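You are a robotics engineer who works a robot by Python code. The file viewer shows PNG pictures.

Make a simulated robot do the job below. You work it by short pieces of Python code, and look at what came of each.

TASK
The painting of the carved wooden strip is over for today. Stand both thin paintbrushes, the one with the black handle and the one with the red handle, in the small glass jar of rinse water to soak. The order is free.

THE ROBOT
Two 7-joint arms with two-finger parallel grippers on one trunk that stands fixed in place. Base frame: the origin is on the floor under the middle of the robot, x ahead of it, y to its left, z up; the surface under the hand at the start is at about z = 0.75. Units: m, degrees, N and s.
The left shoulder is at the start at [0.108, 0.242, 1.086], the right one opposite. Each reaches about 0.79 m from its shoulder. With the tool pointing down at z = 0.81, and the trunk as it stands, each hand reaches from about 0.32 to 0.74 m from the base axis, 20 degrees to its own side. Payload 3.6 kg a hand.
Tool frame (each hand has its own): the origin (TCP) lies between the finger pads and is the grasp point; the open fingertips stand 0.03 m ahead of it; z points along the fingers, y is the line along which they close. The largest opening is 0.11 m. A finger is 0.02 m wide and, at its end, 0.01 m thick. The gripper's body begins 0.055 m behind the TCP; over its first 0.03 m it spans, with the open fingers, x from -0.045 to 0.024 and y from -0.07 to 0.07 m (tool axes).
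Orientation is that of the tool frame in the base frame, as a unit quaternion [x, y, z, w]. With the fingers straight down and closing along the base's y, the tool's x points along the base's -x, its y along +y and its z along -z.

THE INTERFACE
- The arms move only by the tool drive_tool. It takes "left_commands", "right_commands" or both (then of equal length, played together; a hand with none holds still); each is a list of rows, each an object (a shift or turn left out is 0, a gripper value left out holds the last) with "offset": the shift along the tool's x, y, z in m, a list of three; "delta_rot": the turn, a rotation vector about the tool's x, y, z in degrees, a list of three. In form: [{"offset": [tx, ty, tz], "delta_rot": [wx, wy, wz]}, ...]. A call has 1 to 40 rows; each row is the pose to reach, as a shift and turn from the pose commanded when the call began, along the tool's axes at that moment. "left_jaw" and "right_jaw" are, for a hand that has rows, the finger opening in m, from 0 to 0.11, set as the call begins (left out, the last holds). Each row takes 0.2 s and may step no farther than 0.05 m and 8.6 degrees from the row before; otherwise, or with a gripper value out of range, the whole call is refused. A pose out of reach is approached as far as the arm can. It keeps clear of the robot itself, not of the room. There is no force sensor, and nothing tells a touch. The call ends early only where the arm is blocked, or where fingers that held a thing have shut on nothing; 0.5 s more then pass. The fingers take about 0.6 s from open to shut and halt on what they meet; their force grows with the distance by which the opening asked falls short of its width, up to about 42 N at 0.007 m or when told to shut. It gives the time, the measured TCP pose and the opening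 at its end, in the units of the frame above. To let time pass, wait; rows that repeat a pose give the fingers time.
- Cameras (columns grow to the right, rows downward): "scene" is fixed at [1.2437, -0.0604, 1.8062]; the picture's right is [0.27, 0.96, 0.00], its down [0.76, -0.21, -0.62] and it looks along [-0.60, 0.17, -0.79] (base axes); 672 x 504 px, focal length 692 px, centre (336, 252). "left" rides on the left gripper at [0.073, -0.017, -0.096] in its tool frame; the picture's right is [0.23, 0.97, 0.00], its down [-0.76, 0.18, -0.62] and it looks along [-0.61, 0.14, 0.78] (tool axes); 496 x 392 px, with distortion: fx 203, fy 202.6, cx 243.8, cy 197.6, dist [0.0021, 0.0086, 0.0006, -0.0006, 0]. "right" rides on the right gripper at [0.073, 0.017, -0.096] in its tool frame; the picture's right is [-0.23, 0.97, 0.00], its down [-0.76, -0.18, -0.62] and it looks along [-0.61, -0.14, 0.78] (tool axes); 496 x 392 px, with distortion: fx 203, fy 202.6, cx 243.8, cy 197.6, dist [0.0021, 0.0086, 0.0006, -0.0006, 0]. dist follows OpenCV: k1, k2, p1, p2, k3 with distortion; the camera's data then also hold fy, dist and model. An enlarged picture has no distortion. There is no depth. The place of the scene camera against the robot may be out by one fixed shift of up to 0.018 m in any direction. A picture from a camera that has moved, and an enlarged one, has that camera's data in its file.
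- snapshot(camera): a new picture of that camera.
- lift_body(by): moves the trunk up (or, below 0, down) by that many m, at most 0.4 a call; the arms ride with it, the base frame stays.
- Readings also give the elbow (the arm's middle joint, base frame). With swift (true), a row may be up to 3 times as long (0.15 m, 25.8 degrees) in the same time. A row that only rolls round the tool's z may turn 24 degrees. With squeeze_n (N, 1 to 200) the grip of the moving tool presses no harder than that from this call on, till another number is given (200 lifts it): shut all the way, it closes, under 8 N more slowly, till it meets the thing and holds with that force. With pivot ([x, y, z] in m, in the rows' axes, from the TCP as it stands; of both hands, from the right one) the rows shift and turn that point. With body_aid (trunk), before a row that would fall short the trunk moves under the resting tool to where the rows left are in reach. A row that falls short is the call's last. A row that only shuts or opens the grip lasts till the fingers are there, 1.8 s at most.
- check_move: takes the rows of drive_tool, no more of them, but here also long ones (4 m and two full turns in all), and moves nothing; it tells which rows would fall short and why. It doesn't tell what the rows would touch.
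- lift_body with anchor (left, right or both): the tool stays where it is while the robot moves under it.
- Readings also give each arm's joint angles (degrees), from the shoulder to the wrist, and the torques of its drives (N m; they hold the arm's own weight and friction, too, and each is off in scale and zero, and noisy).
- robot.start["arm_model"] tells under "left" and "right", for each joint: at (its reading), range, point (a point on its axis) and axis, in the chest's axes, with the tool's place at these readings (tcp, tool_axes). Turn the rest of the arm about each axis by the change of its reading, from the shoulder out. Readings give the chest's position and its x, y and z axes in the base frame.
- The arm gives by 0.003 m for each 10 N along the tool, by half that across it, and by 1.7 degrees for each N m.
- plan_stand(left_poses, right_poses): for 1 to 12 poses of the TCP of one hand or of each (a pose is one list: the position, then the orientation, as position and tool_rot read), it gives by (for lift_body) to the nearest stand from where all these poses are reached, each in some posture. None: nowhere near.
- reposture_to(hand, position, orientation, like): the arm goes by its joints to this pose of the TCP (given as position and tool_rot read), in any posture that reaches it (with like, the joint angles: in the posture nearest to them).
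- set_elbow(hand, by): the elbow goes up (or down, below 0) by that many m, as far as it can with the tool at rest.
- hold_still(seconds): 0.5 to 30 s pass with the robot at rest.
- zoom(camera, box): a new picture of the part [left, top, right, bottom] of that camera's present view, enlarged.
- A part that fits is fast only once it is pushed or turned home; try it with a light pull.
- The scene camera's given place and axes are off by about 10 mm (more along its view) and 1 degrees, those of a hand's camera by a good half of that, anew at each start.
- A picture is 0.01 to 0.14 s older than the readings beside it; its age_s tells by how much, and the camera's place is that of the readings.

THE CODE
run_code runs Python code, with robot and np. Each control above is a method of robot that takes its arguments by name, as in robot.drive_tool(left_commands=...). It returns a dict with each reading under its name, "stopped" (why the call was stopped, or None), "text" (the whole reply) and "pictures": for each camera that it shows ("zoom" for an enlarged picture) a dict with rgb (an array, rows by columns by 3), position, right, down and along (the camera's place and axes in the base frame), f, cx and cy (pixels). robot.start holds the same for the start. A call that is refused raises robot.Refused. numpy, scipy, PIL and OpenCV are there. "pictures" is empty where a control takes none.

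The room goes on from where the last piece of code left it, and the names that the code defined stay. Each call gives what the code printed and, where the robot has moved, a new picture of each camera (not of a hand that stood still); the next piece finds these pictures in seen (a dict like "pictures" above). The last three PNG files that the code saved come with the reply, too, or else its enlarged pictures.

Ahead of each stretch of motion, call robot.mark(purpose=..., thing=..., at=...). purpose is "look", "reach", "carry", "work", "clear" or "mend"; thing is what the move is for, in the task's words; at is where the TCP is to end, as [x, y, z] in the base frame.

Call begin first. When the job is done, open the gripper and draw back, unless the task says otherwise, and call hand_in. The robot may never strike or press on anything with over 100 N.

Request:
begin()

```text
The code runs in /workdir/runs/start0.
time_s: 0.0
left_position: [0.4682, 0.3219, 1.088]
left_tool_rot: [0.003, 1.0, 0.0, 0.0]
left_grip_width: 0.1099
left_joint angles: [138.0, 60.4, -97.1, 103.8, 163.8, -137.2, 97.3]
left_joint torques: [11.79, -3.91, 5.7, -1.24, 0.06, 0.05, -0.16]
left_elbow: [0.2606, 0.4986, 1.1819]
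right_position: [0.4677, -0.0902, 1.117]
right_tool_rot: [0.003, 1.0, 0.0, -0.001]
right_grip_width: 0.1101
right_joint angles: [138.9, 25.5, -93.9, 95.4, -99.3, 121.2, -150.1]
right_joint torques: [14.49, 0.0, 6.21, -3.19, 0.11, -0.03, -0.01]
right_elbow: [0.3495, -0.3484, 1.2528]
trunk travel left (down, up): [-0.204, 0.559]
chest position: [0.0896, 0.0004, 1.0907]
chest axes: [[0.9689, 0.0, -0.2476], [0.0, 1.0, -0.0001], [0.2476, 0.0001, 0.9689]]
at 0 s; pictures: scene, right, left
```

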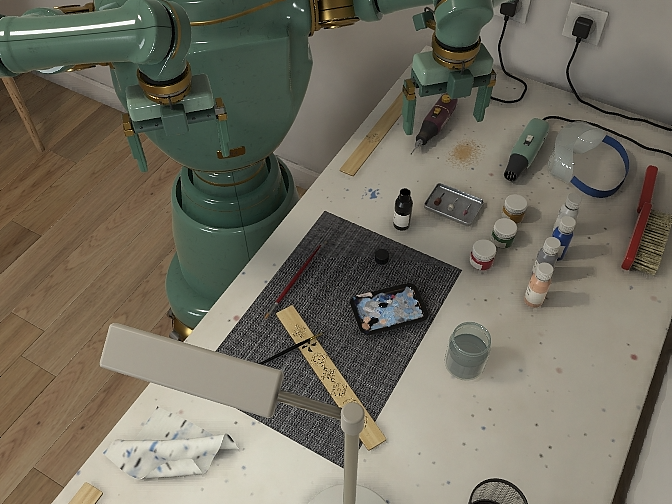

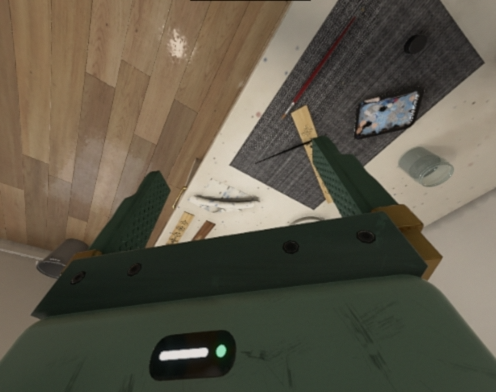

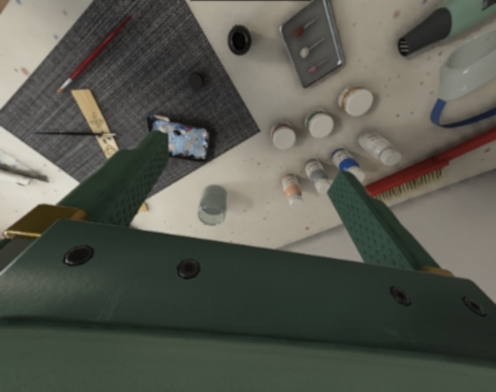

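```python
from PIL import Image
import json
print(robot.start.keys())
print(robot.start['arm_model'])
for k,p in robot.start['pictures'].items():
    print(k,{a:b for a,b in p.items() if a!='rgb'})
z1=robot.zoom(camera='scene',box=[230,220,390,380])['pictures']['zoom']
z2=robot.zoom(camera='scene',box=[410,290,530,400])['pictures']['zoom']
z3=robot.zoom(camera='scene',box=[80,280,420,504])['pictures']['zoom']
for z in (z1,z2,z3): print(z['rgb'].shape,{a:b for a,b in z.items() if a!='rgb'})
```

```text
dict_keys(['stopped', 'text', 'time_s', 'left_position', 'left_tool_rot', 'left_grip_width', 'left_joint angles', 'left_joint torques', 'left_elbow', 'right_position', 'right_tool_rot', 'right_grip_width', 'right_joint angles', 'right_joint torques', 'right_elbow', 'trunk travel left (down, up)', 'chest position', 'chest axes', 'pictures', 'arm_model'])
{'left': {'at': [137.96, 60.38, -97.06, 103.78, 163.77, -137.16, 97.28], 'range': [[-66.0, 170.0], [-23.0, 147.0], [-147.0, 147.0], [2.0, 144.0], [-164.0, 164.0], [-164.0, 164.0], [-172.0, 172.0]], 'point': [[0.0193, 0.1736, 0.0002], [0.0193, 0.2416, 0.0002], [0.0502, 0.323, 0.0345], [0.1419, 0.4985, 0.1311], [0.2085, 0.4567, 0.1873], [0.3203, 0.3229, 0.2765], [0.3339, 0.3229, 0.2232]], 'axis': [[0.0, -1.0, -0.0001], [-0.7431, -0.0001, 0.6691], [-0.3306, -0.8693, -0.3673], [0.666, 0.0609, -0.7435], [-0.5706, 0.6835, -0.4552], [-0.9554, 0.1152, 0.2719], [-0.2478, 0.0, 0.9688]], 'slides': [False, False, False, False, False, False, False], 'tcp': [0.3674, 0.3229, 0.0924], 'tool_axes': [[-0.9688, 0.0065, -0.2478], [0.0062, 1.0, 0.0016], [0.2478, 0.0, -0.9688]]}, 'right': {'at': [138.93, 25.47, -93.95, 95.38, -99.35, 121.21, -150.08], 'range': [[-66.0, 170.0], [-23.0, 147.0], [-147.0, 147.0], [2.0, 144.0], [-164.0, 164.0], [-164.0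, 164.0], [-172.0, 172.0]], 'point': [[0.0193, -0.1738, 0.0001], [0.0193, -0.2418, 0.0001], [0.0747, -0.2821, 0.0638], [0.2139, -0.3498, 0.2207], [0.2575, -0.2734, 0.2609], [0.3117, -0.0899, 0.3027], [0.3253, -0.0899, 0.2494]], 'axis': [[0.0, -1.0, -0.0001], [0.7543, 0.0001, -0.6565], [0.5927, -0.4301, 0.6809], [-0.7331, 0.0621, 0.6773], [0.2765, 0.937, 0.2134], [-0.2895, 0.7537, -0.5901], [0.2473, 0.0001, -0.9689]], 'slides': [False, False, False, False, False, False, False], 'tcp': [0.3587, -0.0899, 0.1186], 'tool_axes': [[-0.9689, 0.0073, -0.2473], [0.0071, 1.0, 0.0018], [0.2473, 0.0001, -0.9689]]}}
scene {'position': array([ 1.2437, -0.0604,  1.8062]), 'right': array([0.2721, 0.9623, 0.    ]), 'down': array([ 0.7559, -0.2137, -0.6188]), 'along': array([-0.5955,  0.1683, -0.7855]), 'f': 692.4, 'cx': 336.0, 'cy': 252.0, 'age_s': 0.067}
right {'position': array([ 0.3952, -0.0715,  1.2114]), 'right': array([ 0.2349,  0.9721, -0.0019]), 'down': array([ 0.7605, -0.1825,  0.6232]), 'along': array([ 0.6054, -0.1478, -0.7821]), 'f': 203.0, 'cx': 243.8, 'cy': 197.6, 'fy': 202.6, 'dist': array([ 0.0021,  0.0086,  0.0006, -0.0006,  0.    ]), 'model': 'radial', 'age_s': 0.036}
left {'position': array([0.3975, 0.3066, 1.185 ]), 'right': array([-2.205e-01,  9.754e-01,  2.000e-04]), 'down': array([0.7635, 0.1725, 0.6224]), 'along': array([ 0.607 ,  0.1373, -0.7827]), 'f': 203.0, 'cx': 243.8, 'cy': 197.6, 'fy': 202.6, 'dist': array([ 0.0021,  0.0086,  0.0006, -0.0006,  0.    ]), 'model': 'radial', 'age_s': 0.024}
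(504, 672, 3) {'position': array([ 1.2437, -0.0604,  1.8062]), 'right': array([0.2721, 0.9623, 0.    ]), 'down': array([ 0.7559, -0.2137, -0.6188]), 'along': array([-0.5955,  0.1683, -0.7855]), 'f': 2180.9, 'cx': 417.9, 'cy': 100.8, 'age_s': 0.067}
(504, 672, 3) {'position': array([ 1.2437, -0.0604,  1.8062]), 'right': array([0.2721, 0.9623, 0.    ]), 'down': array([ 0.7559, -0.2137, -0.6188]), 'along': array([-0.5955,  0.1683, -0.7855]), 'f': 3172.3, 'cx': -278.0, 'cy': -174.1, 'age_s': 0.067}
(504, 672, 3) {'position': array([ 1.2437, -0.0604,  1.8062]), 'right': array([0.2721, 0.9623, 0.    ]), 'down': array([ 0.7559, -0.2137, -0.6188]), 'along': array([-0.5955,  0.1683, -0.7855]), 'f': 1368.4, 'cx': 506.0, 'cy': 5.9, 'age_s': 0.067}
at 0 s; pictures: 002_zoom.png, 003_zoom.png, 004_zoom.png
```

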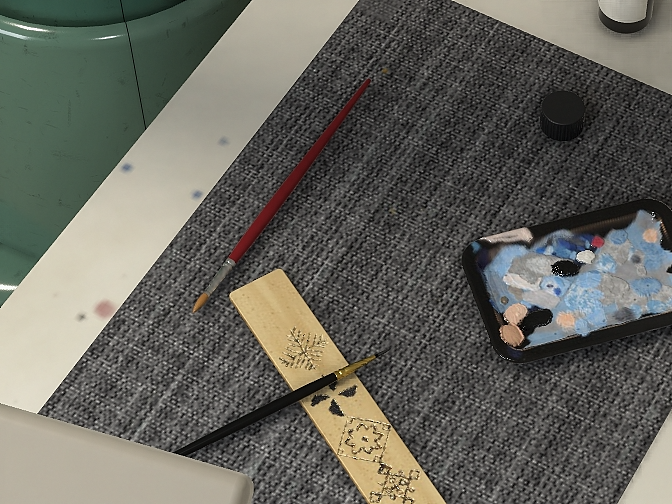

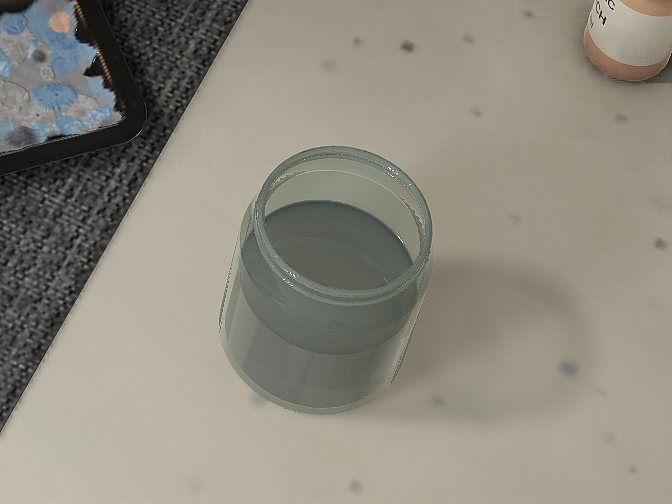

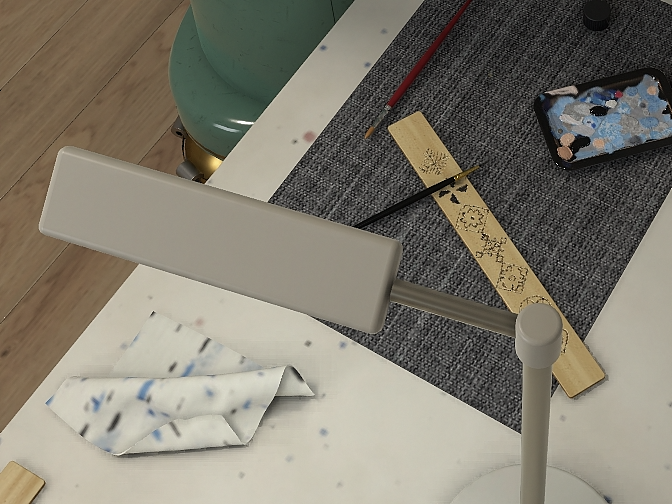

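```python
zr1=robot.zoom(camera='right',box=[230,0,390,180])['pictures']['zoom']
zr2=robot.zoom(camera='right',box=[380,125,480,205])['pictures']['zoom']
zl1=robot.zoom(camera='left',box=[10,0,170,170])['pictures']['zoom']
for z in (zr1,zr2,zl1): print(z['rgb'].shape,{a:b for a,b in z.items() if a!='rgb'})
```

```text
(388, 496, 3) {'position': array([ 0.3952, -0.0715,  1.2114]), 'right': array([ 0.2349,  0.9721, -0.0019]), 'down': array([ 0.7605, -0.1825,  0.6232]), 'along': array([ 0.6054, -0.1478, -0.7821]), 'f': 441.1, 'cx': 104.4, 'cy': 426.0, 'age_s': 0.036}
(388, 496, 3) {'position': array([ 0.3952, -0.0715,  1.2114]), 'right': array([ 0.2349,  0.9721, -0.0019]), 'down': array([ 0.7605, -0.1825,  0.6232]), 'along': array([ 0.6054, -0.1478, -0.7821]), 'f': 985.5, 'cx': -646.3, 'cy': 352.3, 'age_s': 0.036}
(388, 496, 3) {'position': array([0.3975, 0.3066, 1.185 ]), 'right': array([-2.205e-01,  9.754e-01,  2.000e-04]), 'down': array([0.7635, 0.1725, 0.6224]), 'along': array([ 0.607 ,  0.1373, -0.7827]), 'f': 467.1, 'cx': 577.1, 'cy': 450.7, 'age_s': 0.024}
at 0 s; pictures: 005_zoom.png, 006_zoom.png, 007_zoom.png
```

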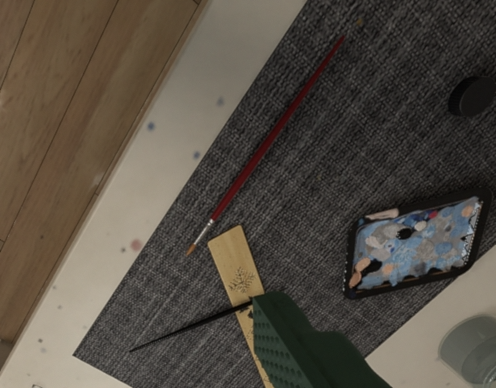

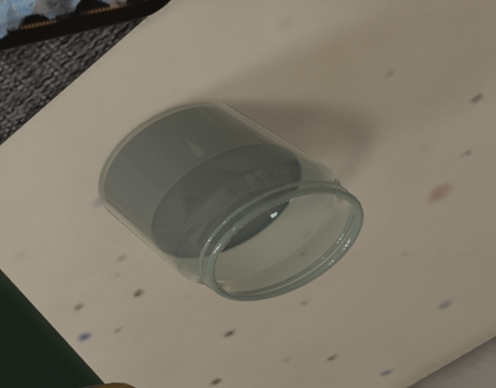

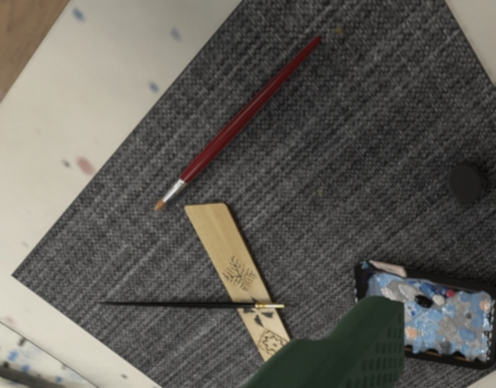

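```python
zl2=robot.zoom(camera='left',box=[170,170,260,240])['pictures']['zoom']
zr3=robot.zoom(camera='right',box=[160,130,400,280])['pictures']['zoom']
z4=robot.zoom(camera='scene',box=[250,360,450,504])['pictures']['zoom']
for z in (zl2,zr3,z4): print(z['rgb'].shape,{a:b for a,b in z.items() if a!='rgb'})
```

```text
(388, 496, 3) {'position': array([0.3975, 0.3066, 1.185 ]), 'right': array([-2.205e-01,  9.754e-01,  2.000e-04]), 'down': array([0.7635, 0.1725, 0.6224]), 'along': array([ 0.607 ,  0.1373, -0.7827]), 'f': 1119.3, 'cx': 406.4, 'cy': 153.1, 'age_s': 0.024}
(388, 496, 3) {'position': array([ 0.3952, -0.0715,  1.2114]), 'right': array([ 0.2349,  0.9721, -0.0019]), 'down': array([ 0.7605, -0.1825,  0.6232]), 'along': array([ 0.6054, -0.1478, -0.7821]), 'f': 420.6, 'cx': 173.3, 'cy': 178.6, 'age_s': 0.036}
(504, 672, 3) {'position': array([ 1.2437, -0.0604,  1.8062]), 'right': array([0.2721, 0.9623, 0.    ]), 'down': array([ 0.7559, -0.2137, -0.6188]), 'along': array([-0.5955,  0.1683, -0.7855]), 'f': 2326.3, 'cx': 289.0, 'cy': -342.7, 'age_s': 0.067}
at 0 s; pictures: 008_zoom.png, 009_zoom.png, 010_zoom.png
```

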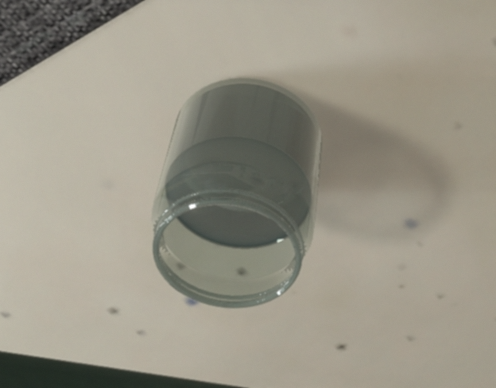

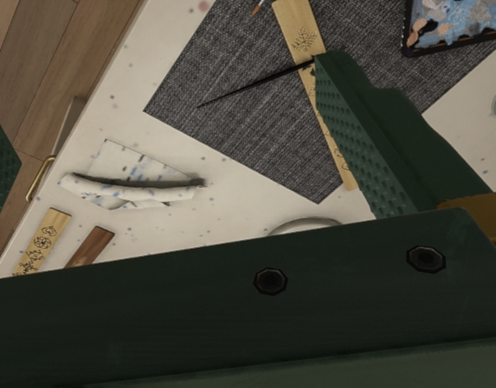

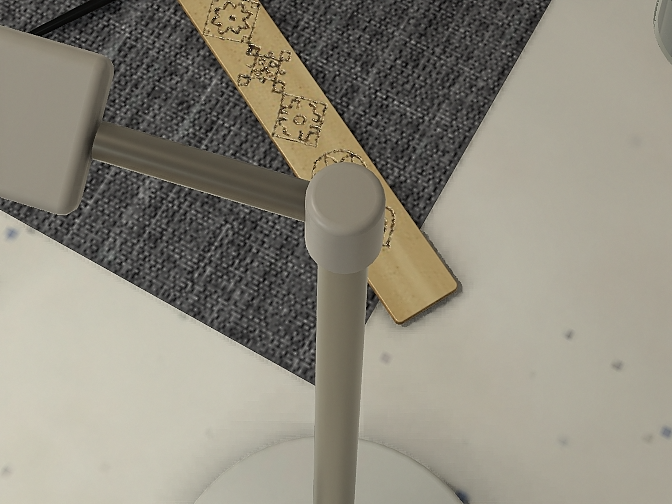

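```python
np.set_printoptions(precision=4,suppress=True,linewidth=160)
import cv2
from scipy.spatial.transform import Rotation as R, Slerp
def ray(p,u,v):
    if 'dist' in p:
        K=np.array([[p['f'],0,p['cx']],[0,p.get('fy',p['f']),p['cy']],[0,0,1]])
        x,y=cv2.undistortPoints(np.array([[[u,v]]],float),K,np.array(p['dist'],float))[0,0]
    else:
        x=(u-p['cx'])/p['f'];y=(v-p['cy'])/p['f']
    d=np.array(p['along'])+x*np.array(p['right'])+y*np.array(p['down'])
    return np.array(p['position']),d/np.linalg.norm(d)
def onz(p,u,v,z):
    o,d=ray(p,u,v);return o+d*(z-o[2])/d[2]
def tri(*obs):
    A=np.zeros((3,3));b=np.zeros(3);rs=[]
    for p,u,v in obs:
        o,d=ray(p,u,v);M=np.eye(3)-np.outer(d,d);A+=M;b+=M@o;rs.append((o,M))
    X=np.linalg.solve(A,b)
    return X,np.array([np.linalg.norm(M@(X-o)) for o,M in rs])
def proj(p,X):
    d=np.array(X)-p['position'];z=d@p['along']
    return np.array([p['cx']+p['f']*(d@p['right'])/z,p['cy']+p.get('fy',p['f'])*(d@p['down'])/z])
pts={'red_tip':[(z1,194,313),(zr1,187,256),(zl1,155,210)],
'red_end':[(z1,369,81),(zr1,343,39),(zl1,320,38)],
'red_ferr':[(z1,232,261),(zr1,212,220),(zl1,183,181)],
'blk_tip':[(z1,377,357),(zl1,286,306)],
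'blk_end':[(zr1,130,351),(zl1,99,302)],
'stripA':[(z1,229,294),(zr1,208,238),(zl1,185,206)],
'stripB':[(z1,281,268),(zr1,240,224),(zl1,227,203)],
'spot_red':[(z1,104,309),(zr1,135,245),(zl1,85,166)],
'spot_b1':[(z1,127,167),(zr1,151,126),(zl1,79,14)],
'spot_b2':[(z1,197,194),(zr1,196,155),(zl1,153,87)],
'spot_mat':[(z1,387,71),(zr1,361,22),(zl1,339,31)],
'matcorner':[(zr1,73,355),(zl1,12,276)],
'jar_top':[(z2,343,219),(zr2,282,242),(zl2,228,251)],
'spot_jar':[(z2,568,368),(zl2,411,223)],
}
for k,o in pts.items():
    X,r=tri(*o);print(k,X,r)
    print('     on .75:',[onz(*q,0.75) for q in o])
    if len(o)==3: print('     hands:',tri(*o[1:]))
```

```text
red_tip [ 0.5574 -0.0137  0.7543] [0.0141 0.0113 0.0039]
     on .75: [array([0.557 , 0.0004, 0.75  ]), array([ 0.556 , -0.0243,  0.75  ]), array([ 0.5602, -0.0217,  0.75  ])]
     hands: (array([ 0.5593, -0.0238,  0.7466]), array([0.002, 0.002]))
red_end [0.4169 0.1284 0.7445] [0.0133 0.0103 0.0043]
     on .75: [array([0.4197, 0.1409, 0.75  ]), array([0.4178, 0.1152, 0.75  ]), array([0.4151, 0.1264, 0.75  ])]
     hands: (array([0.4171, 0.1207, 0.7363]), array([0.0014, 0.0014]))
red_ferr [0.5291 0.0147 0.7538] [0.0144 0.0118 0.0038]
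     on .75: [array([0.5279, 0.0293, 0.75  ]), array([0.5274, 0.0035, 0.75  ]), array([0.5316, 0.0075, 0.75  ])]
     hands: (array([0.531 , 0.0045, 0.745 ]), array([0.0021, 0.0021]))
blk_tip [0.6188 0.0866 0.7647] [0.0061 0.0061]
     on .75: [array([0.6138, 0.0936, 0.75  ]), array([0.624, 0.073, 0.75 ])]
blk_end [ 0.6575 -0.1032  0.7444] [0.0042 0.0042]
     on .75: [array([ 0.6496, -0.1029,  0.75  ]), array([ 0.6589, -0.0996,  0.75  ])]
stripA [0.5481 0.009  0.7502] [0.0136 0.0115 0.0048]
     on .75: [array([0.5498, 0.0226, 0.75  ]), array([ 0.5433, -0.0018,  0.75  ]), array([0.5513, 0.0038, 0.75  ])]
     hands: (array([ 0.5497, -0.0004,  0.7429]), array([0.0039, 0.0039]))
stripB [0.54   0.0419 0.7492] [0.0138 0.0117 0.0032]
     on .75: [array([0.5404, 0.0556, 0.75  ]), array([0.5375, 0.0299, 0.75  ]), array([0.5411, 0.0388, 0.75  ])]
     hands: (array([0.5427, 0.0324, 0.7392]), array([0.0018, 0.0018]))
spot_red [ 0.5364 -0.0625  0.7491] [0.0141 0.0119 0.0033]
     on .75: [array([ 0.5403, -0.0487,  0.75  ]), array([ 0.5328, -0.0739,  0.75  ]), array([ 0.5375, -0.066 ,  0.75  ])]
     hands: (array([ 0.5382, -0.0739,  0.7401]), array([0.0023, 0.0023]))
spot_b1 [ 0.4396 -0.03    0.748 ] [0.0139 0.0112 0.0034]
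     on .75: [array([ 0.4441, -0.0165,  0.75  ]), array([ 0.4384, -0.0413,  0.75  ]), array([ 0.4384, -0.0326,  0.75  ])]
     hands: (array([ 0.4394, -0.0406,  0.7397]), array([0., 0.]))
spot_b2 [0.4712 0.006  0.7471] [0.0142 0.0113 0.0036]
     on .75: [array([0.4752, 0.0199, 0.75  ]), array([ 0.4692, -0.0057,  0.75  ]), array([0.4705, 0.0037, 0.75  ])]
     hands: (array([ 0.4717, -0.0041,  0.7388]), array([0.0007, 0.0007]))
spot_mat [0.4101 0.1417 0.7423] [0.0134 0.0098 0.0049]
     on .75: [array([0.415 , 0.1538, 0.75  ]), array([0.4107, 0.1278, 0.75  ]), array([0.4083, 0.1397, 0.75  ])]
     hands: (array([0.4099, 0.1341, 0.7354]), array([0.0013, 0.0013]))
matcorner [ 0.6469 -0.1709  0.7451] [0.0047 0.0047]
     on .75: [array([ 0.639 , -0.1696,  0.75  ]), array([ 0.6494, -0.1676,  0.75  ])]
jar_top [0.7398 0.3042 0.8249] [0.0113 0.0138 0.006 ]
     on .75: [array([0.6942, 0.3441, 0.75  ]), array([0.796 , 0.3546, 0.75  ]), array([0.8209, 0.3048, 0.75  ])]
     hands: (array([0.7533, 0.3045, 0.8097]), array([0.0069, 0.0069]))
spot_jar [0.7782 0.3968 0.7527] [0.0018 0.0018]
     on .75: [array([0.7771, 0.3999, 0.75  ]), array([0.7798, 0.3955, 0.75  ])]
at 0 s; pictures: none, as the robot has not moved
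```

```python
z5=robot.zoom(camera='scene',box=[110,70,260,185])['pictures']['zoom']
z6=robot.zoom(camera='scene',box=[380,40,520,145])['pictures']['zoom']
z7=robot.zoom(camera='scene',box=[280,400,560,504])['pictures']['zoom']
S=robot.start
for h,z in (('right',z5),('left',z6)):
    P=np.array(S[h+'_position']);Rm=R.from_quat(S[h+'_tool_rot'])
    for s in (-1,1):
        for x in (-0.01,0.01):
            print(h,s,x,proj(z,P+Rm.apply([x,s*0.055,0.03])))
```

```text
right -1 -0.01 [123.3991 447.6915]
right -1 0.01 [117.7478 406.6074]
right 1 -0.01 [452.6943 385.7771]
right 1 0.01 [443.3636 346.1211]
left -1 -0.01 [110.9616 455.5609]
left -1 0.01 [ 91.5654 416.29  ]
left 1 -0.01 [421.2101 396.2234]
left 1 0.01 [398.8465 358.2099]
at 0 s; pictures: 011_zoom.png, 012_zoom.png, 013_zoom.png
```

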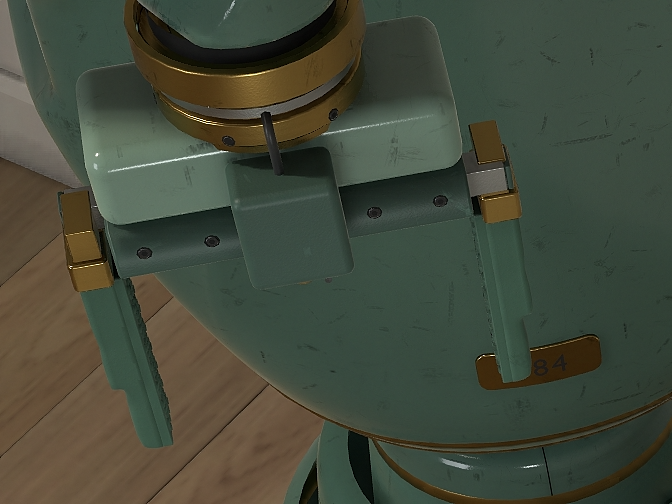

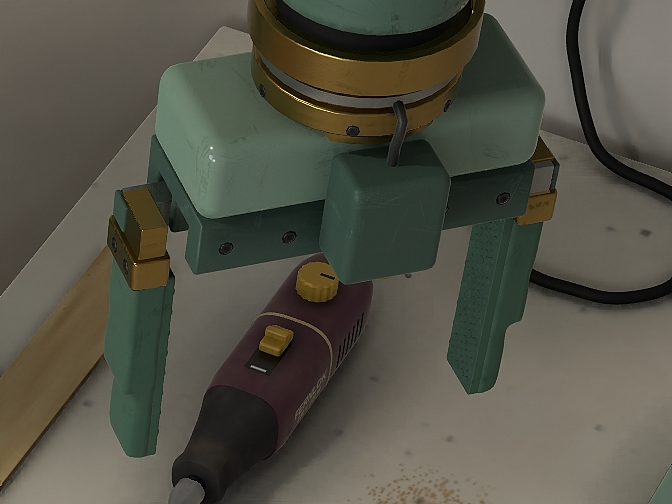

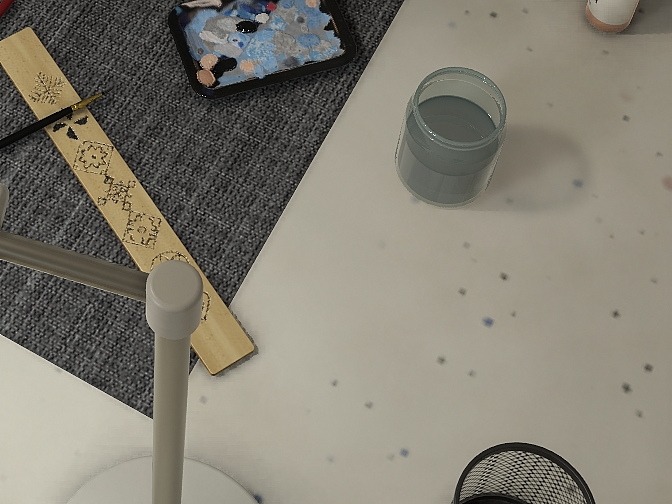

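```python
def tiles(cam,boxes):
    return [robot.zoom(camera=cam,box=b)['pictures']['zoom'] for b in boxes]
Tsc=tiles('scene',[[x,y,x+224,y+168] for x in (60,254,448) for y in (80,208,336)])
Tr=tiles('right',[[x,y,x+166,y+130] for x in (170,330) for y in (0,110)])
Tl=tiles('left',[[x,y,x+166,y+130] for x in (0,160,320) for y in (0,120)])
res=0.0005;x0,x1,y0,y1=0.25,1.0,-0.3,0.6
def ortho(T,z=0.75,corr=None):
    xs=np.arange(x0,x1,res);ys=np.arange(y0,y1,res)
    X,Y=np.meshgrid(xs,ys,indexing='ij');P=np.stack([X,Y,np.full_like(X,z)],-1)
    out=np.zeros(X.shape+(3,),np.uint8)
    for p in T:
        q=corr(p) if corr else p
        d=P-q['position'];w=d@q['along']
        u=(q['cx']+q['f']*(d@q['right'])/w).astype(np.float32);v=(q['cy']+q['f']*(d@q['down'])/w).astype(np.float32)
        H,W=p['rgb'].shape[:2]
        m=(u>1)&(v>1)&(u<W-2)&(v<H-2)&(w>0)
        im=cv2.remap(np.ascontiguousarray(p['rgb']),u-0.5,v-0.5,cv2.INTER_LINEAR)
        out[m]=im[m]
    return out
Os,Or,Ol=ortho(Tsc),ortho(Tr),ortho(Tl)
for n,o in (('os',Os),('or',Or),('ol',Ol)):
    Image.fromarray(o).resize((900,750),Image.LANCZOS).save(n+'.png')
```

```text
at 0 s; pictures: os.png, or.png, ol.png
```

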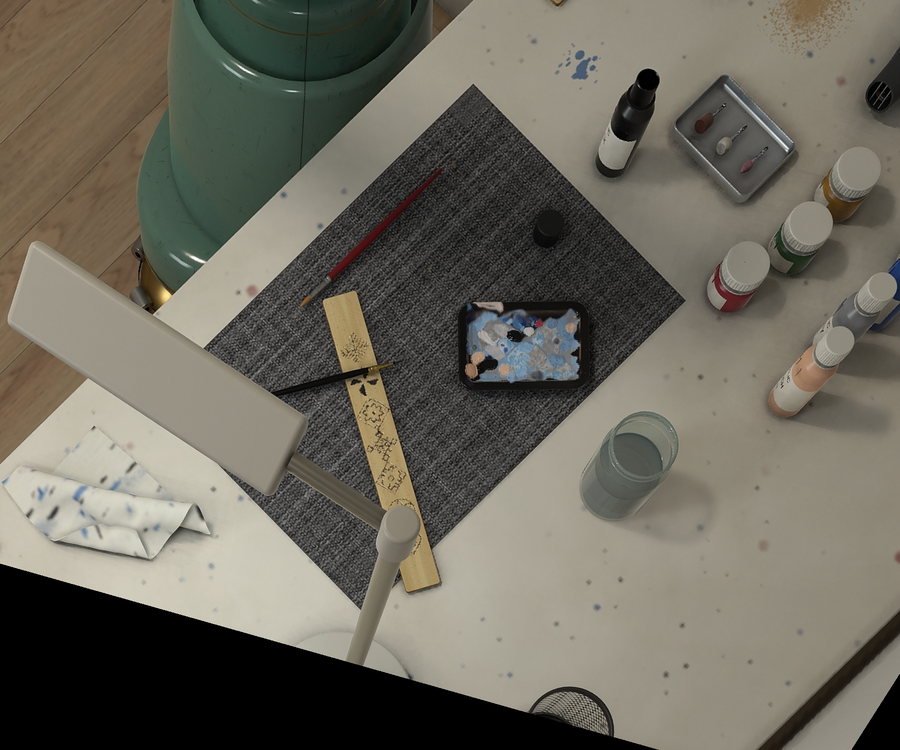

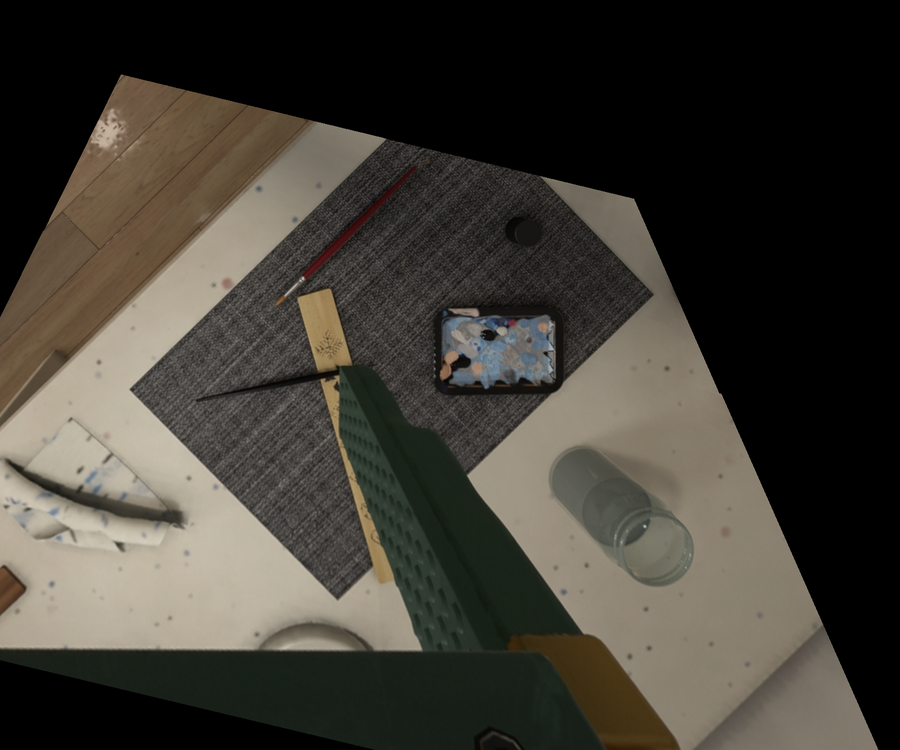

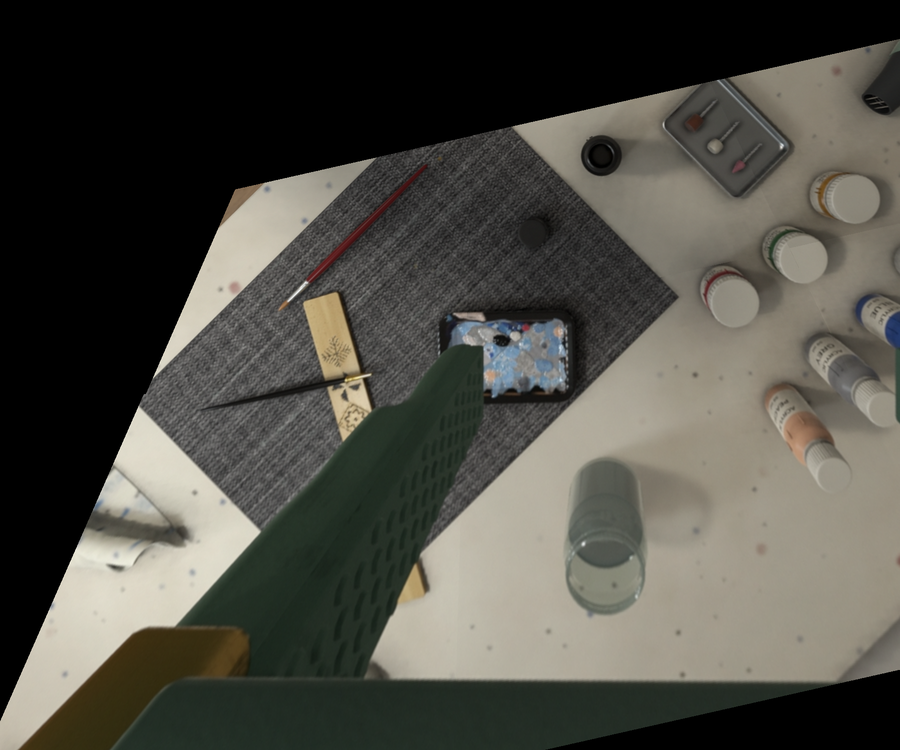

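```python
from scipy.ndimage import gaussian_filter
from scipy.optimize import least_squares
def spot(O,c,r,w=8):
    g=O.astype(float)[...,1];c=int(c*2);r=int(r*2)
    sub=g[r-40:r+41,c-40:c+41];d=gaussian_filter(sub,3.5)-gaussian_filter(sub,10)
    s=d[40-w:41+w,40-w:41+w];i,j=np.unravel_index(s.argmin(),s.shape)
    return np.array([x0+(r-w+i)*res,y0+(c-w+j)*res,0.75])
def opt(c,r): return np.array([x0+r/1000,y0+c/1000,0.75])
sp=[((251,290),(227,283),(235,287)),((283,194),(259,188),(268,188)),((319,225),(295,219),(304,220)),((343,189),(319,185),(328,184)),
((699,526),(664,514),(695,529)),((763,545),(725,532),(761,549)),((597,607),(563,591),None),((614,567),None,None),((678,624),(643,606),(678,632)),
((491,621),(460,607),(486,628)),((478,618),(448,604),(472,626)),((519,612),(488,598),(514,619)),((703,374),(667,368),(696,374)),((671,372),(637,366),(663,372)),
((75,595),(52,583),(60,605)),((153,580),(129,569),(138,590)),((212,573),(187,562),(198,583)),((843,615),(801,594),(847,622)),((788,636),(749,614),(792,645)),((841,80),None,(836,70)),((102,610),(79,598),(87,621)),((812,565),(772,549),(812,570))]
P0=robot.start['pictures']
cams0={k:{a:b for a,b in P0[k].items() if a not in('dist','fy')} for k in P0}
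obs=[]
for i,s in enumerate(sp):
    if sum(a is not None for a in s)<2: continue
    for k,O,a in zip(('scene','right','left'),(Os,Or,Ol),s):
        if a is None: continue
        X=spot(O,*a);obs.append((i,k,proj(cams0[k],X),X))
ids=sorted({o[0] for o in obs})
def corrcam(p,c):
    q=dict(p);Rm=R.from_rotvec(c[3:6]);q['position']=p['position']+c[:3]
    for a in('right','down','along'):q[a]=Rm.apply(p[a])
    return q
def fin(h,s,x,z=0.03): return np.array(S[h+'_position'])+R.from_quat(S[h+'_tool_rot']).apply([x,s*0.055,z])
fobs=[(z5,fin('right',-1,-0.007),(173,444)),(z5,fin('right',1,-0.007),(503,382)),(z6,fin('left',-1,-0.007),(156,454)),(z6,fin('left',1,-0.007),(468,393))]
def fun(v):
    C={'scene':v[:6],'right':v[6:12],'left':v[12:18]};zt=v[18];Pp=v[19:].reshape(-1,2);r=[]
    cc={k:corrcam(cams0[k],C[k]) for k in C}
    for i,k,uv,_ in obs:
        r+=list((proj(cc[k],[*Pp[ids.index(i)],zt])-uv)/(0.35 if k=='scene' else 0.25))
    for z,X,uv in fobs: r+=list((proj(corrcam(z,C['scene']),X)-uv)/5)
    r+=list(v[:3]/0.012)+list(v[3:6]/np.radians(0.7))
    for k in('right','left'): r+=list(C[k][:3]/0.0035)+list(C[k][3:]/np.radians(0.4))
    r.append((zt-0.75)/0.006)
    return np.array(r)
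v0=np.r_[np.zeros(18),0.75,np.array([np.mean([o[3][:2] for o in obs if o[0]==i],0) for i in ids]).ravel()]
sol=least_squares(fun,v0,loss='soft_l1',x_scale=0.01);v=sol.x
C={'scene':v[:6],'right':v[6:12],'left':v[12:18]};zt=v[18]
for k in C: print(k,C[k][:3],np.degrees(C[k][3:]))
sd=np.sqrt(np.diag(np.linalg.inv(sol.jac.T@sol.jac)))
print(zt,sd[:21],np.abs(sol.fun).max(),np.sqrt(np.mean(sol.fun**2)))
def which(p):
    return min(cams0,key=lambda k:np.linalg.norm(cams0[k]['position']-p['position']))
def cc(p): return corrcam(p,C[which(p)])
for k,o in pts.items():
    X,r=tri(*[(cc(p),u,w) for p,u,w in o]);print(k,X,r)
```

```text
scene [ 0.0023 -0.0078  0.0014] [-0.238   0.2419  0.3931]
right [-0.0042 -0.0004 -0.0006] [ 1.0201 -0.8565  0.3434]
left [ 0.006  -0.0077 -0.0077] [-0.0962  0.3411 -0.2534]
0.7529270907986232 [0.004  0.0051 0.004  0.0031 0.0031 0.0045 0.0035 0.0017 0.0025 0.0019 0.0033 0.0044 0.0036 0.0026 0.0026 0.0018 0.0021 0.0044 0.0042 0.0031 0.0015] 13.438028287438556 2.8170567726642766
red_tip [ 0.5564 -0.0169  0.7587] [0.0009 0.0007 0.0012]
red_end [0.418  0.1227 0.7555] [0.0006 0.0013 0.0009]
red_ferr [0.5282 0.0112 0.7593] [0.0008 0.0006 0.0007]
blk_tip [0.6157 0.0754 0.7625] [0.0006 0.0006]
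blk_end [ 0.65   -0.0933  0.7581] [0.0006 0.0006]
stripA [0.547  0.0057 0.7554] [0.0009 0.0024 0.0019]
stripB [0.5388 0.0382 0.7557] [0.0003 0.0003 0.0001]
spot_red [ 0.5359 -0.0657  0.752 ] [0.0005 0.0007 0.0006]
spot_b1 [ 0.4401 -0.0337  0.7524] [0.0004 0.0007 0.0006]
spot_b2 [0.4712 0.0024 0.7528] [0.0002 0.0001 0.0003]
spot_mat [0.4114 0.1357 0.754 ] [0.0003 0.0007 0.0006]
matcorner [ 0.6404 -0.1593  0.7574] [0.0012 0.0012]
jar_top [0.7327 0.2962 0.8343] [0.0011 0.0009 0.0009]
spot_jar [0.7725 0.3833 0.753 ] [0.0005 0.0005]
at 0 s; pictures: none, as the robot has not moved
```

```python
rr=sol.fun[:2*len(obs)].reshape(-1,2)
for o,r in zip(obs,rr):
    if np.abs(r).max()>2.5: print(o[0],o[1],r)
print(sol.fun[2*len(obs):])
```

```text
9 left [-13.438    0.9375]
10 scene [-2.5849 -0.2508]
10 right [9.5861 4.7555]
11 right [11.1133 -5.0989]
14 right [3.7563 1.418 ]
14 left [-13.3574  -9.655 ]
16 scene [0.8572 3.2424]
16 left [-0.7642 -5.5115]
17 scene [ 0.566  -4.3348]
17 left [-7.0196  0.4112]
18 left [-8.5038 -3.4817]
20 scene [-3.0208  0.4314]
21 scene [-4.3026  1.2361]
21 right [0.7338 8.3944]
21 left [ 6.6701 -1.2449]
[ 0.2856 -0.164  -0.5212  0.0702  0.0858  0.0449 -0.481   0.5154  0.1924 -0.6462  0.1162 -0.34    0.3455  0.5616 -1.2101 -0.1125 -0.1679  2.5502 -2.1413
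  0.8584  1.7191 -2.2131 -2.2066 -0.2405  0.8529 -0.6334  0.4878]
at 0 s; pictures: none, as the robot has not moved
```

```python
def bp(O):
    g=np.log(O.astype(np.float32).mean(-1)+10);return gaussian_filter(g,1.5)-gaussian_filter(g,8)
matpoly=np.array([opt(474,85),opt(686,300),opt(370,612),opt(155,398)])
matpoly=np.array([onz(cc(cams0['scene']),*proj(cams0['scene'],X),zt+0.002) for X in matpoly]);print(matpoly)
def match(A,B,r,c,h=22,s=12):
    t=A[r-h:r+h+1,c-h:c+h+1];w=B[r-h-s:r+h+s+1,c-h-s:c+h+s+1]
    m=cv2.matchTemplate(w,t,cv2.TM_CCOEFF_NORMED);i,j=np.unravel_index(m.argmax(),m.shape)
    if not(0<i<2*s and 0<j<2*s): return None
    di=0.5*(m[i-1,j]-m[i+1,j])/(m[i-1,j]-2*m[i,j]+m[i+1,j]);dj=0.5*(m[i,j-1]-m[i,j+1])/(m[i,j-1]-2*m[i,j]+m[i,j+1])
    return m[i,j],r+i-s+di,c+j-s+dj
Oc={'scene':ortho(Tsc,zt,cc),'right':ortho(Tr,zt,cc),'left':ortho(Tl,zt,cc)}
B={k:bp(o) for k,o in Oc.items()}
obs=[];kind={};n=0
for r in range(40,1460,36):
    for c in range(40,1760,36):
        X=np.array([x0+r*res,y0+c*res,zt]);d=cv2.pointPolygonTest((matpoly[:,:2]*1000).astype(np.float32),(X[0]*1000,X[1]*1000),True)
        pa=Oc['scene'][r-26:r+27,c-26:c+27].astype(float).mean(-1);sm=gaussian_filter(pa,5)
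        if d>18 and 45<sm.min() and sm.max()<100: kd=1
        elif d<-18 and sm.min()>120 and pa.std()<9: kd=0
        else: continue
        got=[]
        for k in('right','left'):
            m=match(B['scene'],B[k],r,c)
            if m and m[0]>(0.7 if kd else 0.8): got.append((n,k,proj(cc(cams0[k]),[x0+m[1]*res,y0+m[2]*res,zt]),X))
        if got:
            obs+=got+[(n,'scene',proj(cc(cams0['scene']),X),X)];kind[n]=kd;n+=1
print(n,sum(kind.values()),len(obs))
kd=np.array([kind[i] for i in range(n)])
OB={k:(np.array([o[0] for o in obs if o[1]==k]),np.array([o[2] for o in obs if o[1]==k])) for k in cams0}
def onzv(p,uv,z):
    d=p['along']+np.outer((uv[:,0]-p['cx'])/p['f'],p['right'])+np.outer((uv[:,1]-p['cy'])/p['f'],p['down'])
    return (p['position']+d*((z-p['position'][2])/d[:,2])[:,None])
def fun(v):
    C={'scene':v[:6],'right':v[6:12],'left':v[12:18]};z=v[18]+v[19]*kd;r=[]
    Ps=onzv(corrcam(cams0['scene'],C['scene']),OB['scene'][1],z)
    for k in('right','left'):
        i,uv=OB[k];r+=list(((onzv(corrcam(cams0[k],C[k]),uv,z[i])-Ps[i])[:,:2]/0.0005).ravel())
    for zz,X,uv in fobs: r+=list((proj(corrcam(zz,C['scene']),X)-uv)/4)
    r+=list(v[:3]/0.012)+list(v[3:6]/np.radians(0.7))
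    for k in('right','left'): r+=list(C[k][:3]/0.004)+list(C[k][3:]/np.radians(0.5))
    r+=[(v[18]-0.75)/0.006,(v[19]-0.002)/0.002]
    return np.array(r)
sol=least_squares(fun,np.r_[v[:19],0.002],loss='soft_l1',x_scale=0.01);v=sol.x
C={'scene':v[:6],'right':v[6:12],'left':v[12:18]};zt=v[18]
for k in C: print(k,C[k][:3],np.degrees(C[k][3:]))
sd=np.sqrt(np.diag(np.linalg.inv(sol.jac.T@sol.jac)))
print(v[18:],sd,np.abs(sol.fun).max(),np.sqrt(np.mean(sol.fun**2)))
for k,o in pts.items():
    X,r=tri(*[(cc(p),u,w) for p,u,w in o]);print(k,X,r)
```

```text
[[ 0.3317  0.1554  0.7549]
 [ 0.5464  0.368   0.7549]
 [ 0.8598  0.0549  0.7549]
 [ 0.6467 -0.1613  0.7549]]
180 64 451
scene [-0.0045 -0.0107  0.0026] [-0.1604 -0.0578  0.2341]
right [-0.0023  0.0041  0.0052] [ 0.3908 -0.6681  0.3547]
left [ 0.0079 -0.0081 -0.0081] [-0.0763  0.4669 -0.1039]
[0.7527 0.0011] [0.0028 0.0031 0.0025 0.0007 0.0007 0.0037 0.0034 0.001  0.0025 0.0005 0.0006 0.0036 0.0035 0.0017 0.0026 0.0004 0.0006 0.0036 0.0043 0.0001] 9.404908792151057 1.2070362408386048
red_tip [ 0.5578 -0.0165  0.7593] [0.0004 0.0003 0.0006]
red_end [0.4191 0.1232 0.7557] [0.0002 0.0007 0.0005]
red_ferr [0.5295 0.0116 0.7598] [0.0005 0.0006 0.0003]
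blk_tip [0.6164 0.0759 0.7628] [0. 0.]
blk_end [ 0.6536 -0.0941  0.7561] [0.0003 0.0003]
stripA [0.5483 0.0061 0.756 ] [0.0005 0.0019 0.0016]
stripB [0.5401 0.0386 0.7563] [0.0004 0.0004 0.0004]
spot_red [ 0.5374 -0.0654  0.7525] [0.0003 0.0004 0.0003]
spot_b1 [ 0.4414 -0.0334  0.7525] [0.0002 0.0003 0.0002]
spot_b2 [0.4725 0.0028 0.753 ] [0.0002 0.0002 0.    ]
spot_mat [0.4125 0.1361 0.7542] [0.0004 0.0002 0.0005]
matcorner [ 0.6447 -0.1615  0.7544] [0.0003 0.0003]
jar_top [0.7327 0.2962 0.8348] [0.0004 0.0003 0.0003]
spot_jar [0.7724 0.3835 0.7525] [0.0001 0.0001]
at 0 s; pictures: none, as the robot has not moved
```

```python
fr1=robot.zoom(camera='right',box=[100,155,200,235])['pictures']['zoom']
fr2=robot.zoom(camera='right',box=[290,125,390,205])['pictures']['zoom']
fl1=robot.zoom(camera='left',box=[100,115,200,195])['pictures']['zoom']
fl2=robot.zoom(camera='left',box=[310,155,410,235])['pictures']['zoom']
def draw_f(p,h):
    im=np.clip(p['rgb'].astype(float)*2.0,0,255).astype(np.uint8).copy();q=cc(p)
    for s in(-1,1):
        pp=np.array([proj(q,fin(h,s,x,z)) for x,z in((-.01,-.03),(-.01,0),(-.01,.03),(.01,.03),(.01,0),(.01,-.03))])
        cv2.polylines(im,[pp.round().astype(np.int32)],False,(255,0,0),1)
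        cv2.line(im,tuple(pp[1].round().astype(int)),tuple(pp[4].round().astype(int)),(255,255,0),1)
    return im
Image.fromarray(np.vstack([np.hstack([draw_f(fr1,'right'),draw_f(fr2,'right')]),np.hstack([draw_f(fl1,'left'),draw_f(fl2,'left')])])).save('f.png')
```

```text
at 0 s; pictures: f.png
```

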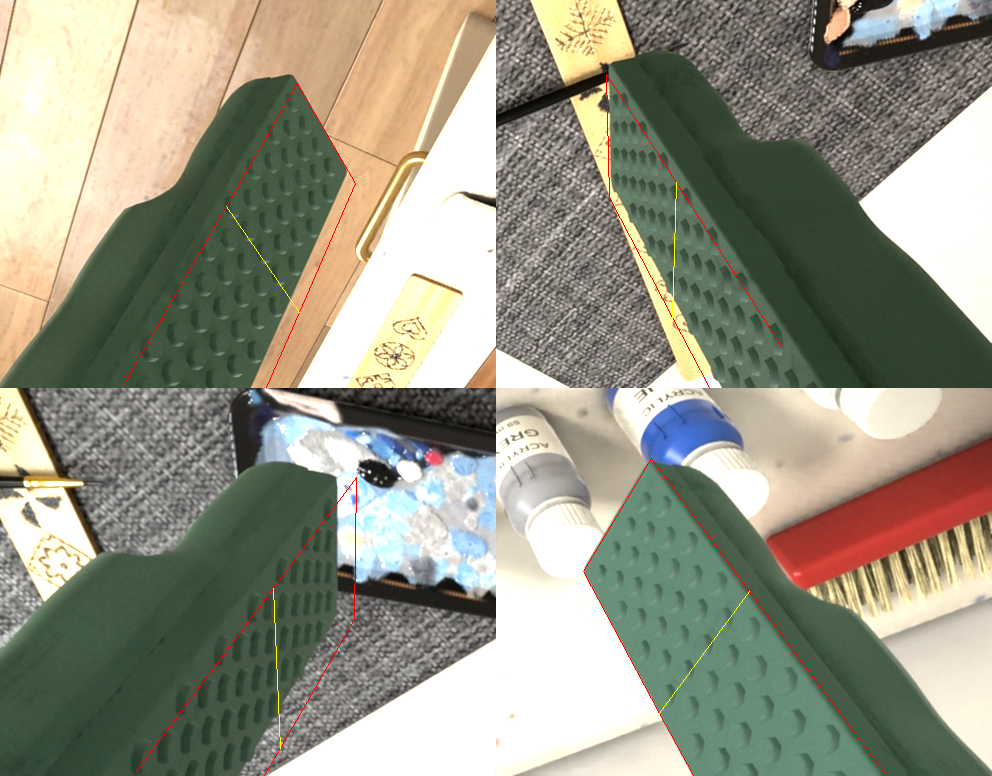

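```python
FO=[(z5,'right',-1,-1,(173,444),4),(z5,'right',1,-1,(503,382),4),(z6,'left',-1,-1,(156,454),4),(z6,'left',1,-1,(468,393),4),(z6,'left',1,1,(448,361),4),
(fr1,'right',-1,1,(292,76),2),(fr1,'right',-1,-1,(347,173),2),(fr2,'right',1,1,(112,67),2),(fr2,'right',1,-1,(114,182),3),
(fl1,'left',-1,1,(336,90),2),(fl1,'left',-1,-1,(337,224),3),(fl2,'left',1,1,(156,72),2),(fl2,'left',1,-1,(89,183),2)]
def fun(v):
    C={'scene':v[:6],'right':v[6:12],'left':v[12:18]};z=v[18]+v[19]*kd;r=[]
    Ps=onzv(corrcam(cams0['scene'],C['scene']),OB['scene'][1],z)
    for k in('right','left'):
        i,uv=OB[k];r+=list(((onzv(corrcam(cams0[k],C[k]),uv,z[i])-Ps[i])[:,:2]/0.0007).ravel())
    for zz,h,s,x,uv,sg in FO:
        X=np.array(S[h+'_position'])+R.from_quat(S[h+'_tool_rot']).apply([x*v[20],s*v[21],v[22]])
        r+=list((proj(corrcam(zz,C[which(zz)]),X)-uv)/sg)
    r+=list(v[:3]/0.012)+list(v[3:6]/np.radians(0.7))
    for k in('right','left'): r+=list(C[k][:3]/0.004)+list(C[k][3:]/np.radians(0.5))
    r+=[(v[18]-0.75)/0.006,(v[19]-0.002)/0.002,(v[20]-.01)/.001,(v[21]-.055)/.0005,(v[22]-.03)/.001]
    return np.array(r)
sol=least_squares(fun,np.r_[v[:20],.01,.055,.03],loss='soft_l1',x_scale=0.01);v=sol.x
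C={'scene':v[:6],'right':v[6:12],'left':v[12:18]};zt=v[18]
for k in C: print(k,C[k][:3],np.degrees(C[k][3:]))
sd=np.sqrt(np.diag(np.linalg.inv(sol.jac.T@sol.jac)))
print(v[18:],sd,sol.fun[-49:])
PT={}
for k,o in pts.items():
    X,r=tri(*[(cc(p),u,w) for p,u,w in o]);print(k,X,r);PT[k]=X
def circ(c,r,z): 
    t=np.linspace(0,2*np.pi,60);return np.c_[c[0]+r*np.cos(t),c[1]+r*np.sin(t),np.full(60,z)]
def drawc(p,curves,q=None,gain=1.3):
    im=np.clip(p['rgb'].astype(float)*gain,0,255).astype(np.uint8).copy();q=q or cc(p)
    for cv in curves:
        pp=np.array([proj(q,X) for X in cv]);cv2.polylines(im,[(pp*16).round().astype(np.int32)],False,(255,0,0),1,cv2.LINE_AA,4)
    return im
J=PT['jar_top'];cur=[circ(J,0.030,J[2]),circ(J,0.033,zt+0.003)]
Image.fromarray(np.hstack([drawc(z2,cur)[80:468,100:560],drawc(zr2,cur),drawc(zl2,cur)])).save('j.png')
# lamp
cs=cc(cams0['scene'])
print('base edge',[onz(cc(z4),*a,zt+0.015) for a in((196,503),(250,457),(315,438),(400,450),(462,503))])
print('base edge r',[onz(cc(zr3),*a,zt) for a in((268,235),(285,223),(310,217),(340,222))])
for z in(0.77,0.85,0.95,1.0,1.05,1.1,1.15,1.2):
    print(z,'postlow',onz(cs,349,503,z)[:2],'top',onz(cs,352,411,z)[:2],'head',[onz(cs,*a,z)[:2] for a in((111,323),(283,368),(272,412),(100,363))])
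```

```text
scene [ 0.0002 -0.0096  0.0036] [-0.147  -0.0339  0.3373]
right [-0.0006  0.004   0.0052] [ 0.3715 -0.6261  0.4489]
left [ 0.0084 -0.007  -0.0093] [-0.0971  0.4128 -0.0019]
[0.7505 0.0011 0.0095 0.0555 0.03  ] [0.0016 0.0015 0.0014 0.0008 0.001  0.0013 0.0004 0.0003 0.0011 0.0006 0.0008 0.0011 0.0003 0.0003 0.0011 0.0006 0.0008 0.0011 0.0012 0.0001 0.0002 0.0003
 0.001 ] [-0.2409 -0.3343 -0.3513 -0.1606 -0.1121 -0.0416 -0.1003  0.4539 -0.4373 -0.5704 -0.6451  0.588  -0.5576  0.2744  1.0454 -0.2136  0.5943  1.0537  1.8057
 -1.1127  0.5897  0.0516 -1.3883  0.7102 -0.439  -0.7855  0.0164 -0.7987  0.3027 -0.21   -0.0484  0.4819 -0.1621  1.0016  1.2895  0.743  -1.2521  0.8978
  2.1048 -1.7388 -2.314  -0.1943  0.8256 -0.0038  0.0896 -0.4638 -0.4983  0.9878  0.009 ]
red_tip [ 0.5597 -0.0162  0.7572] [0.0003 0.0003 0.0006]
red_end [0.4203 0.1237 0.7536] [0.0003 0.0006 0.0005]
red_ferr [0.5314 0.0119 0.7576] [0.0005 0.0006 0.0003]
blk_tip [0.6184 0.0766 0.7606] [0. 0.]
blk_end [ 0.6561 -0.0941  0.7538] [0.0003 0.0003]
stripA [0.5502 0.0064 0.7538] [0.0005 0.0019 0.0016]
stripB [0.5419 0.0391 0.7541] [0.0004 0.0004 0.0005]
spot_red [ 0.5393 -0.0654  0.7503] [0.0003 0.0005 0.0003]
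spot_b1 [ 0.4429 -0.0333  0.7503] [0.0002 0.0003 0.0002]
spot_b2 [0.4741 0.003  0.7508] [0.0002 0.0002 0.0001]
spot_mat [0.4137 0.1367 0.7521] [0.0004 0.0002 0.0005]
matcorner [ 0.6473 -0.1618  0.752 ] [0.0003 0.0003]
jar_top [0.7347 0.2978 0.8329] [0.0003 0.0002 0.0002]
spot_jar [0.7744 0.3855 0.7503] [0.0002 0.0002]
base edge [array([ 0.9016, -0.0208,  0.7655]), array([0.8883, 0.0075, 0.7655]), array([0.8878, 0.0381, 0.7655]), array([0.9033, 0.0735, 0.7655]), array([0.9332, 0.093 , 0.7655])]
base edge r [array([ 0.9127, -0.029 ,  0.7505]), array([ 0.8916, -0.0006,  0.7505]), array([0.8874, 0.0379, 0.7505]), array([0.9095, 0.0834, 0.7505])]
0.77 postlow [0.9182 0.0375] top [0.778  0.0831] head [array([ 0.5029, -0.2808]), array([ 0.6717, -0.0072]), array([ 0.7451, -0.042 ]), array([ 0.5792, -0.3046])]
0.85 postlow [0.9433 0.0292] top [0.8138 0.0713] head [array([ 0.5599, -0.2645]), array([ 0.7158, -0.0121]), array([ 0.7834, -0.0442]), array([ 0.6304, -0.2865])]
0.95 postlow [0.9746 0.0189] top [0.8586 0.0566] head [array([ 0.6312, -0.2443]), array([ 0.7708, -0.0181]), array([ 0.8314, -0.0469]), array([ 0.6943, -0.264 ])]
1.0 postlow [0.9903 0.0137] top [0.881  0.0492] head [array([ 0.6668, -0.2341]), array([ 0.7983, -0.0211]), array([ 0.8554, -0.0482]), array([ 0.7263, -0.2527])]
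1.05 postlow [1.0059 0.0086] top [0.9034 0.0419] head [array([ 0.7024, -0.224 ]), array([ 0.8258, -0.0241]), array([ 0.8794, -0.0496]), array([ 0.7582, -0.2414])]
1.1 postlow [1.0216 0.0034] top [0.9258 0.0345] head [array([ 0.7381, -0.2139]), array([ 0.8533, -0.0272]), array([ 0.9034, -0.0509]), array([ 0.7902, -0.2301])]
1.15 postlow [ 1.0372 -0.0018] top [0.9482 0.0271] head [array([ 0.7737, -0.2037]), array([ 0.8808, -0.0302]), array([ 0.9274, -0.0523]), array([ 0.8221, -0.2188])]
1.2 postlow [ 1.0529 -0.0069] top [0.9706 0.0198] head [array([ 0.8093, -0.1936]), array([ 0.9083, -0.0332]), array([ 0.9513, -0.0536]), array([ 0.8541, -0.2076])]
at 0 s; pictures: j.png
```

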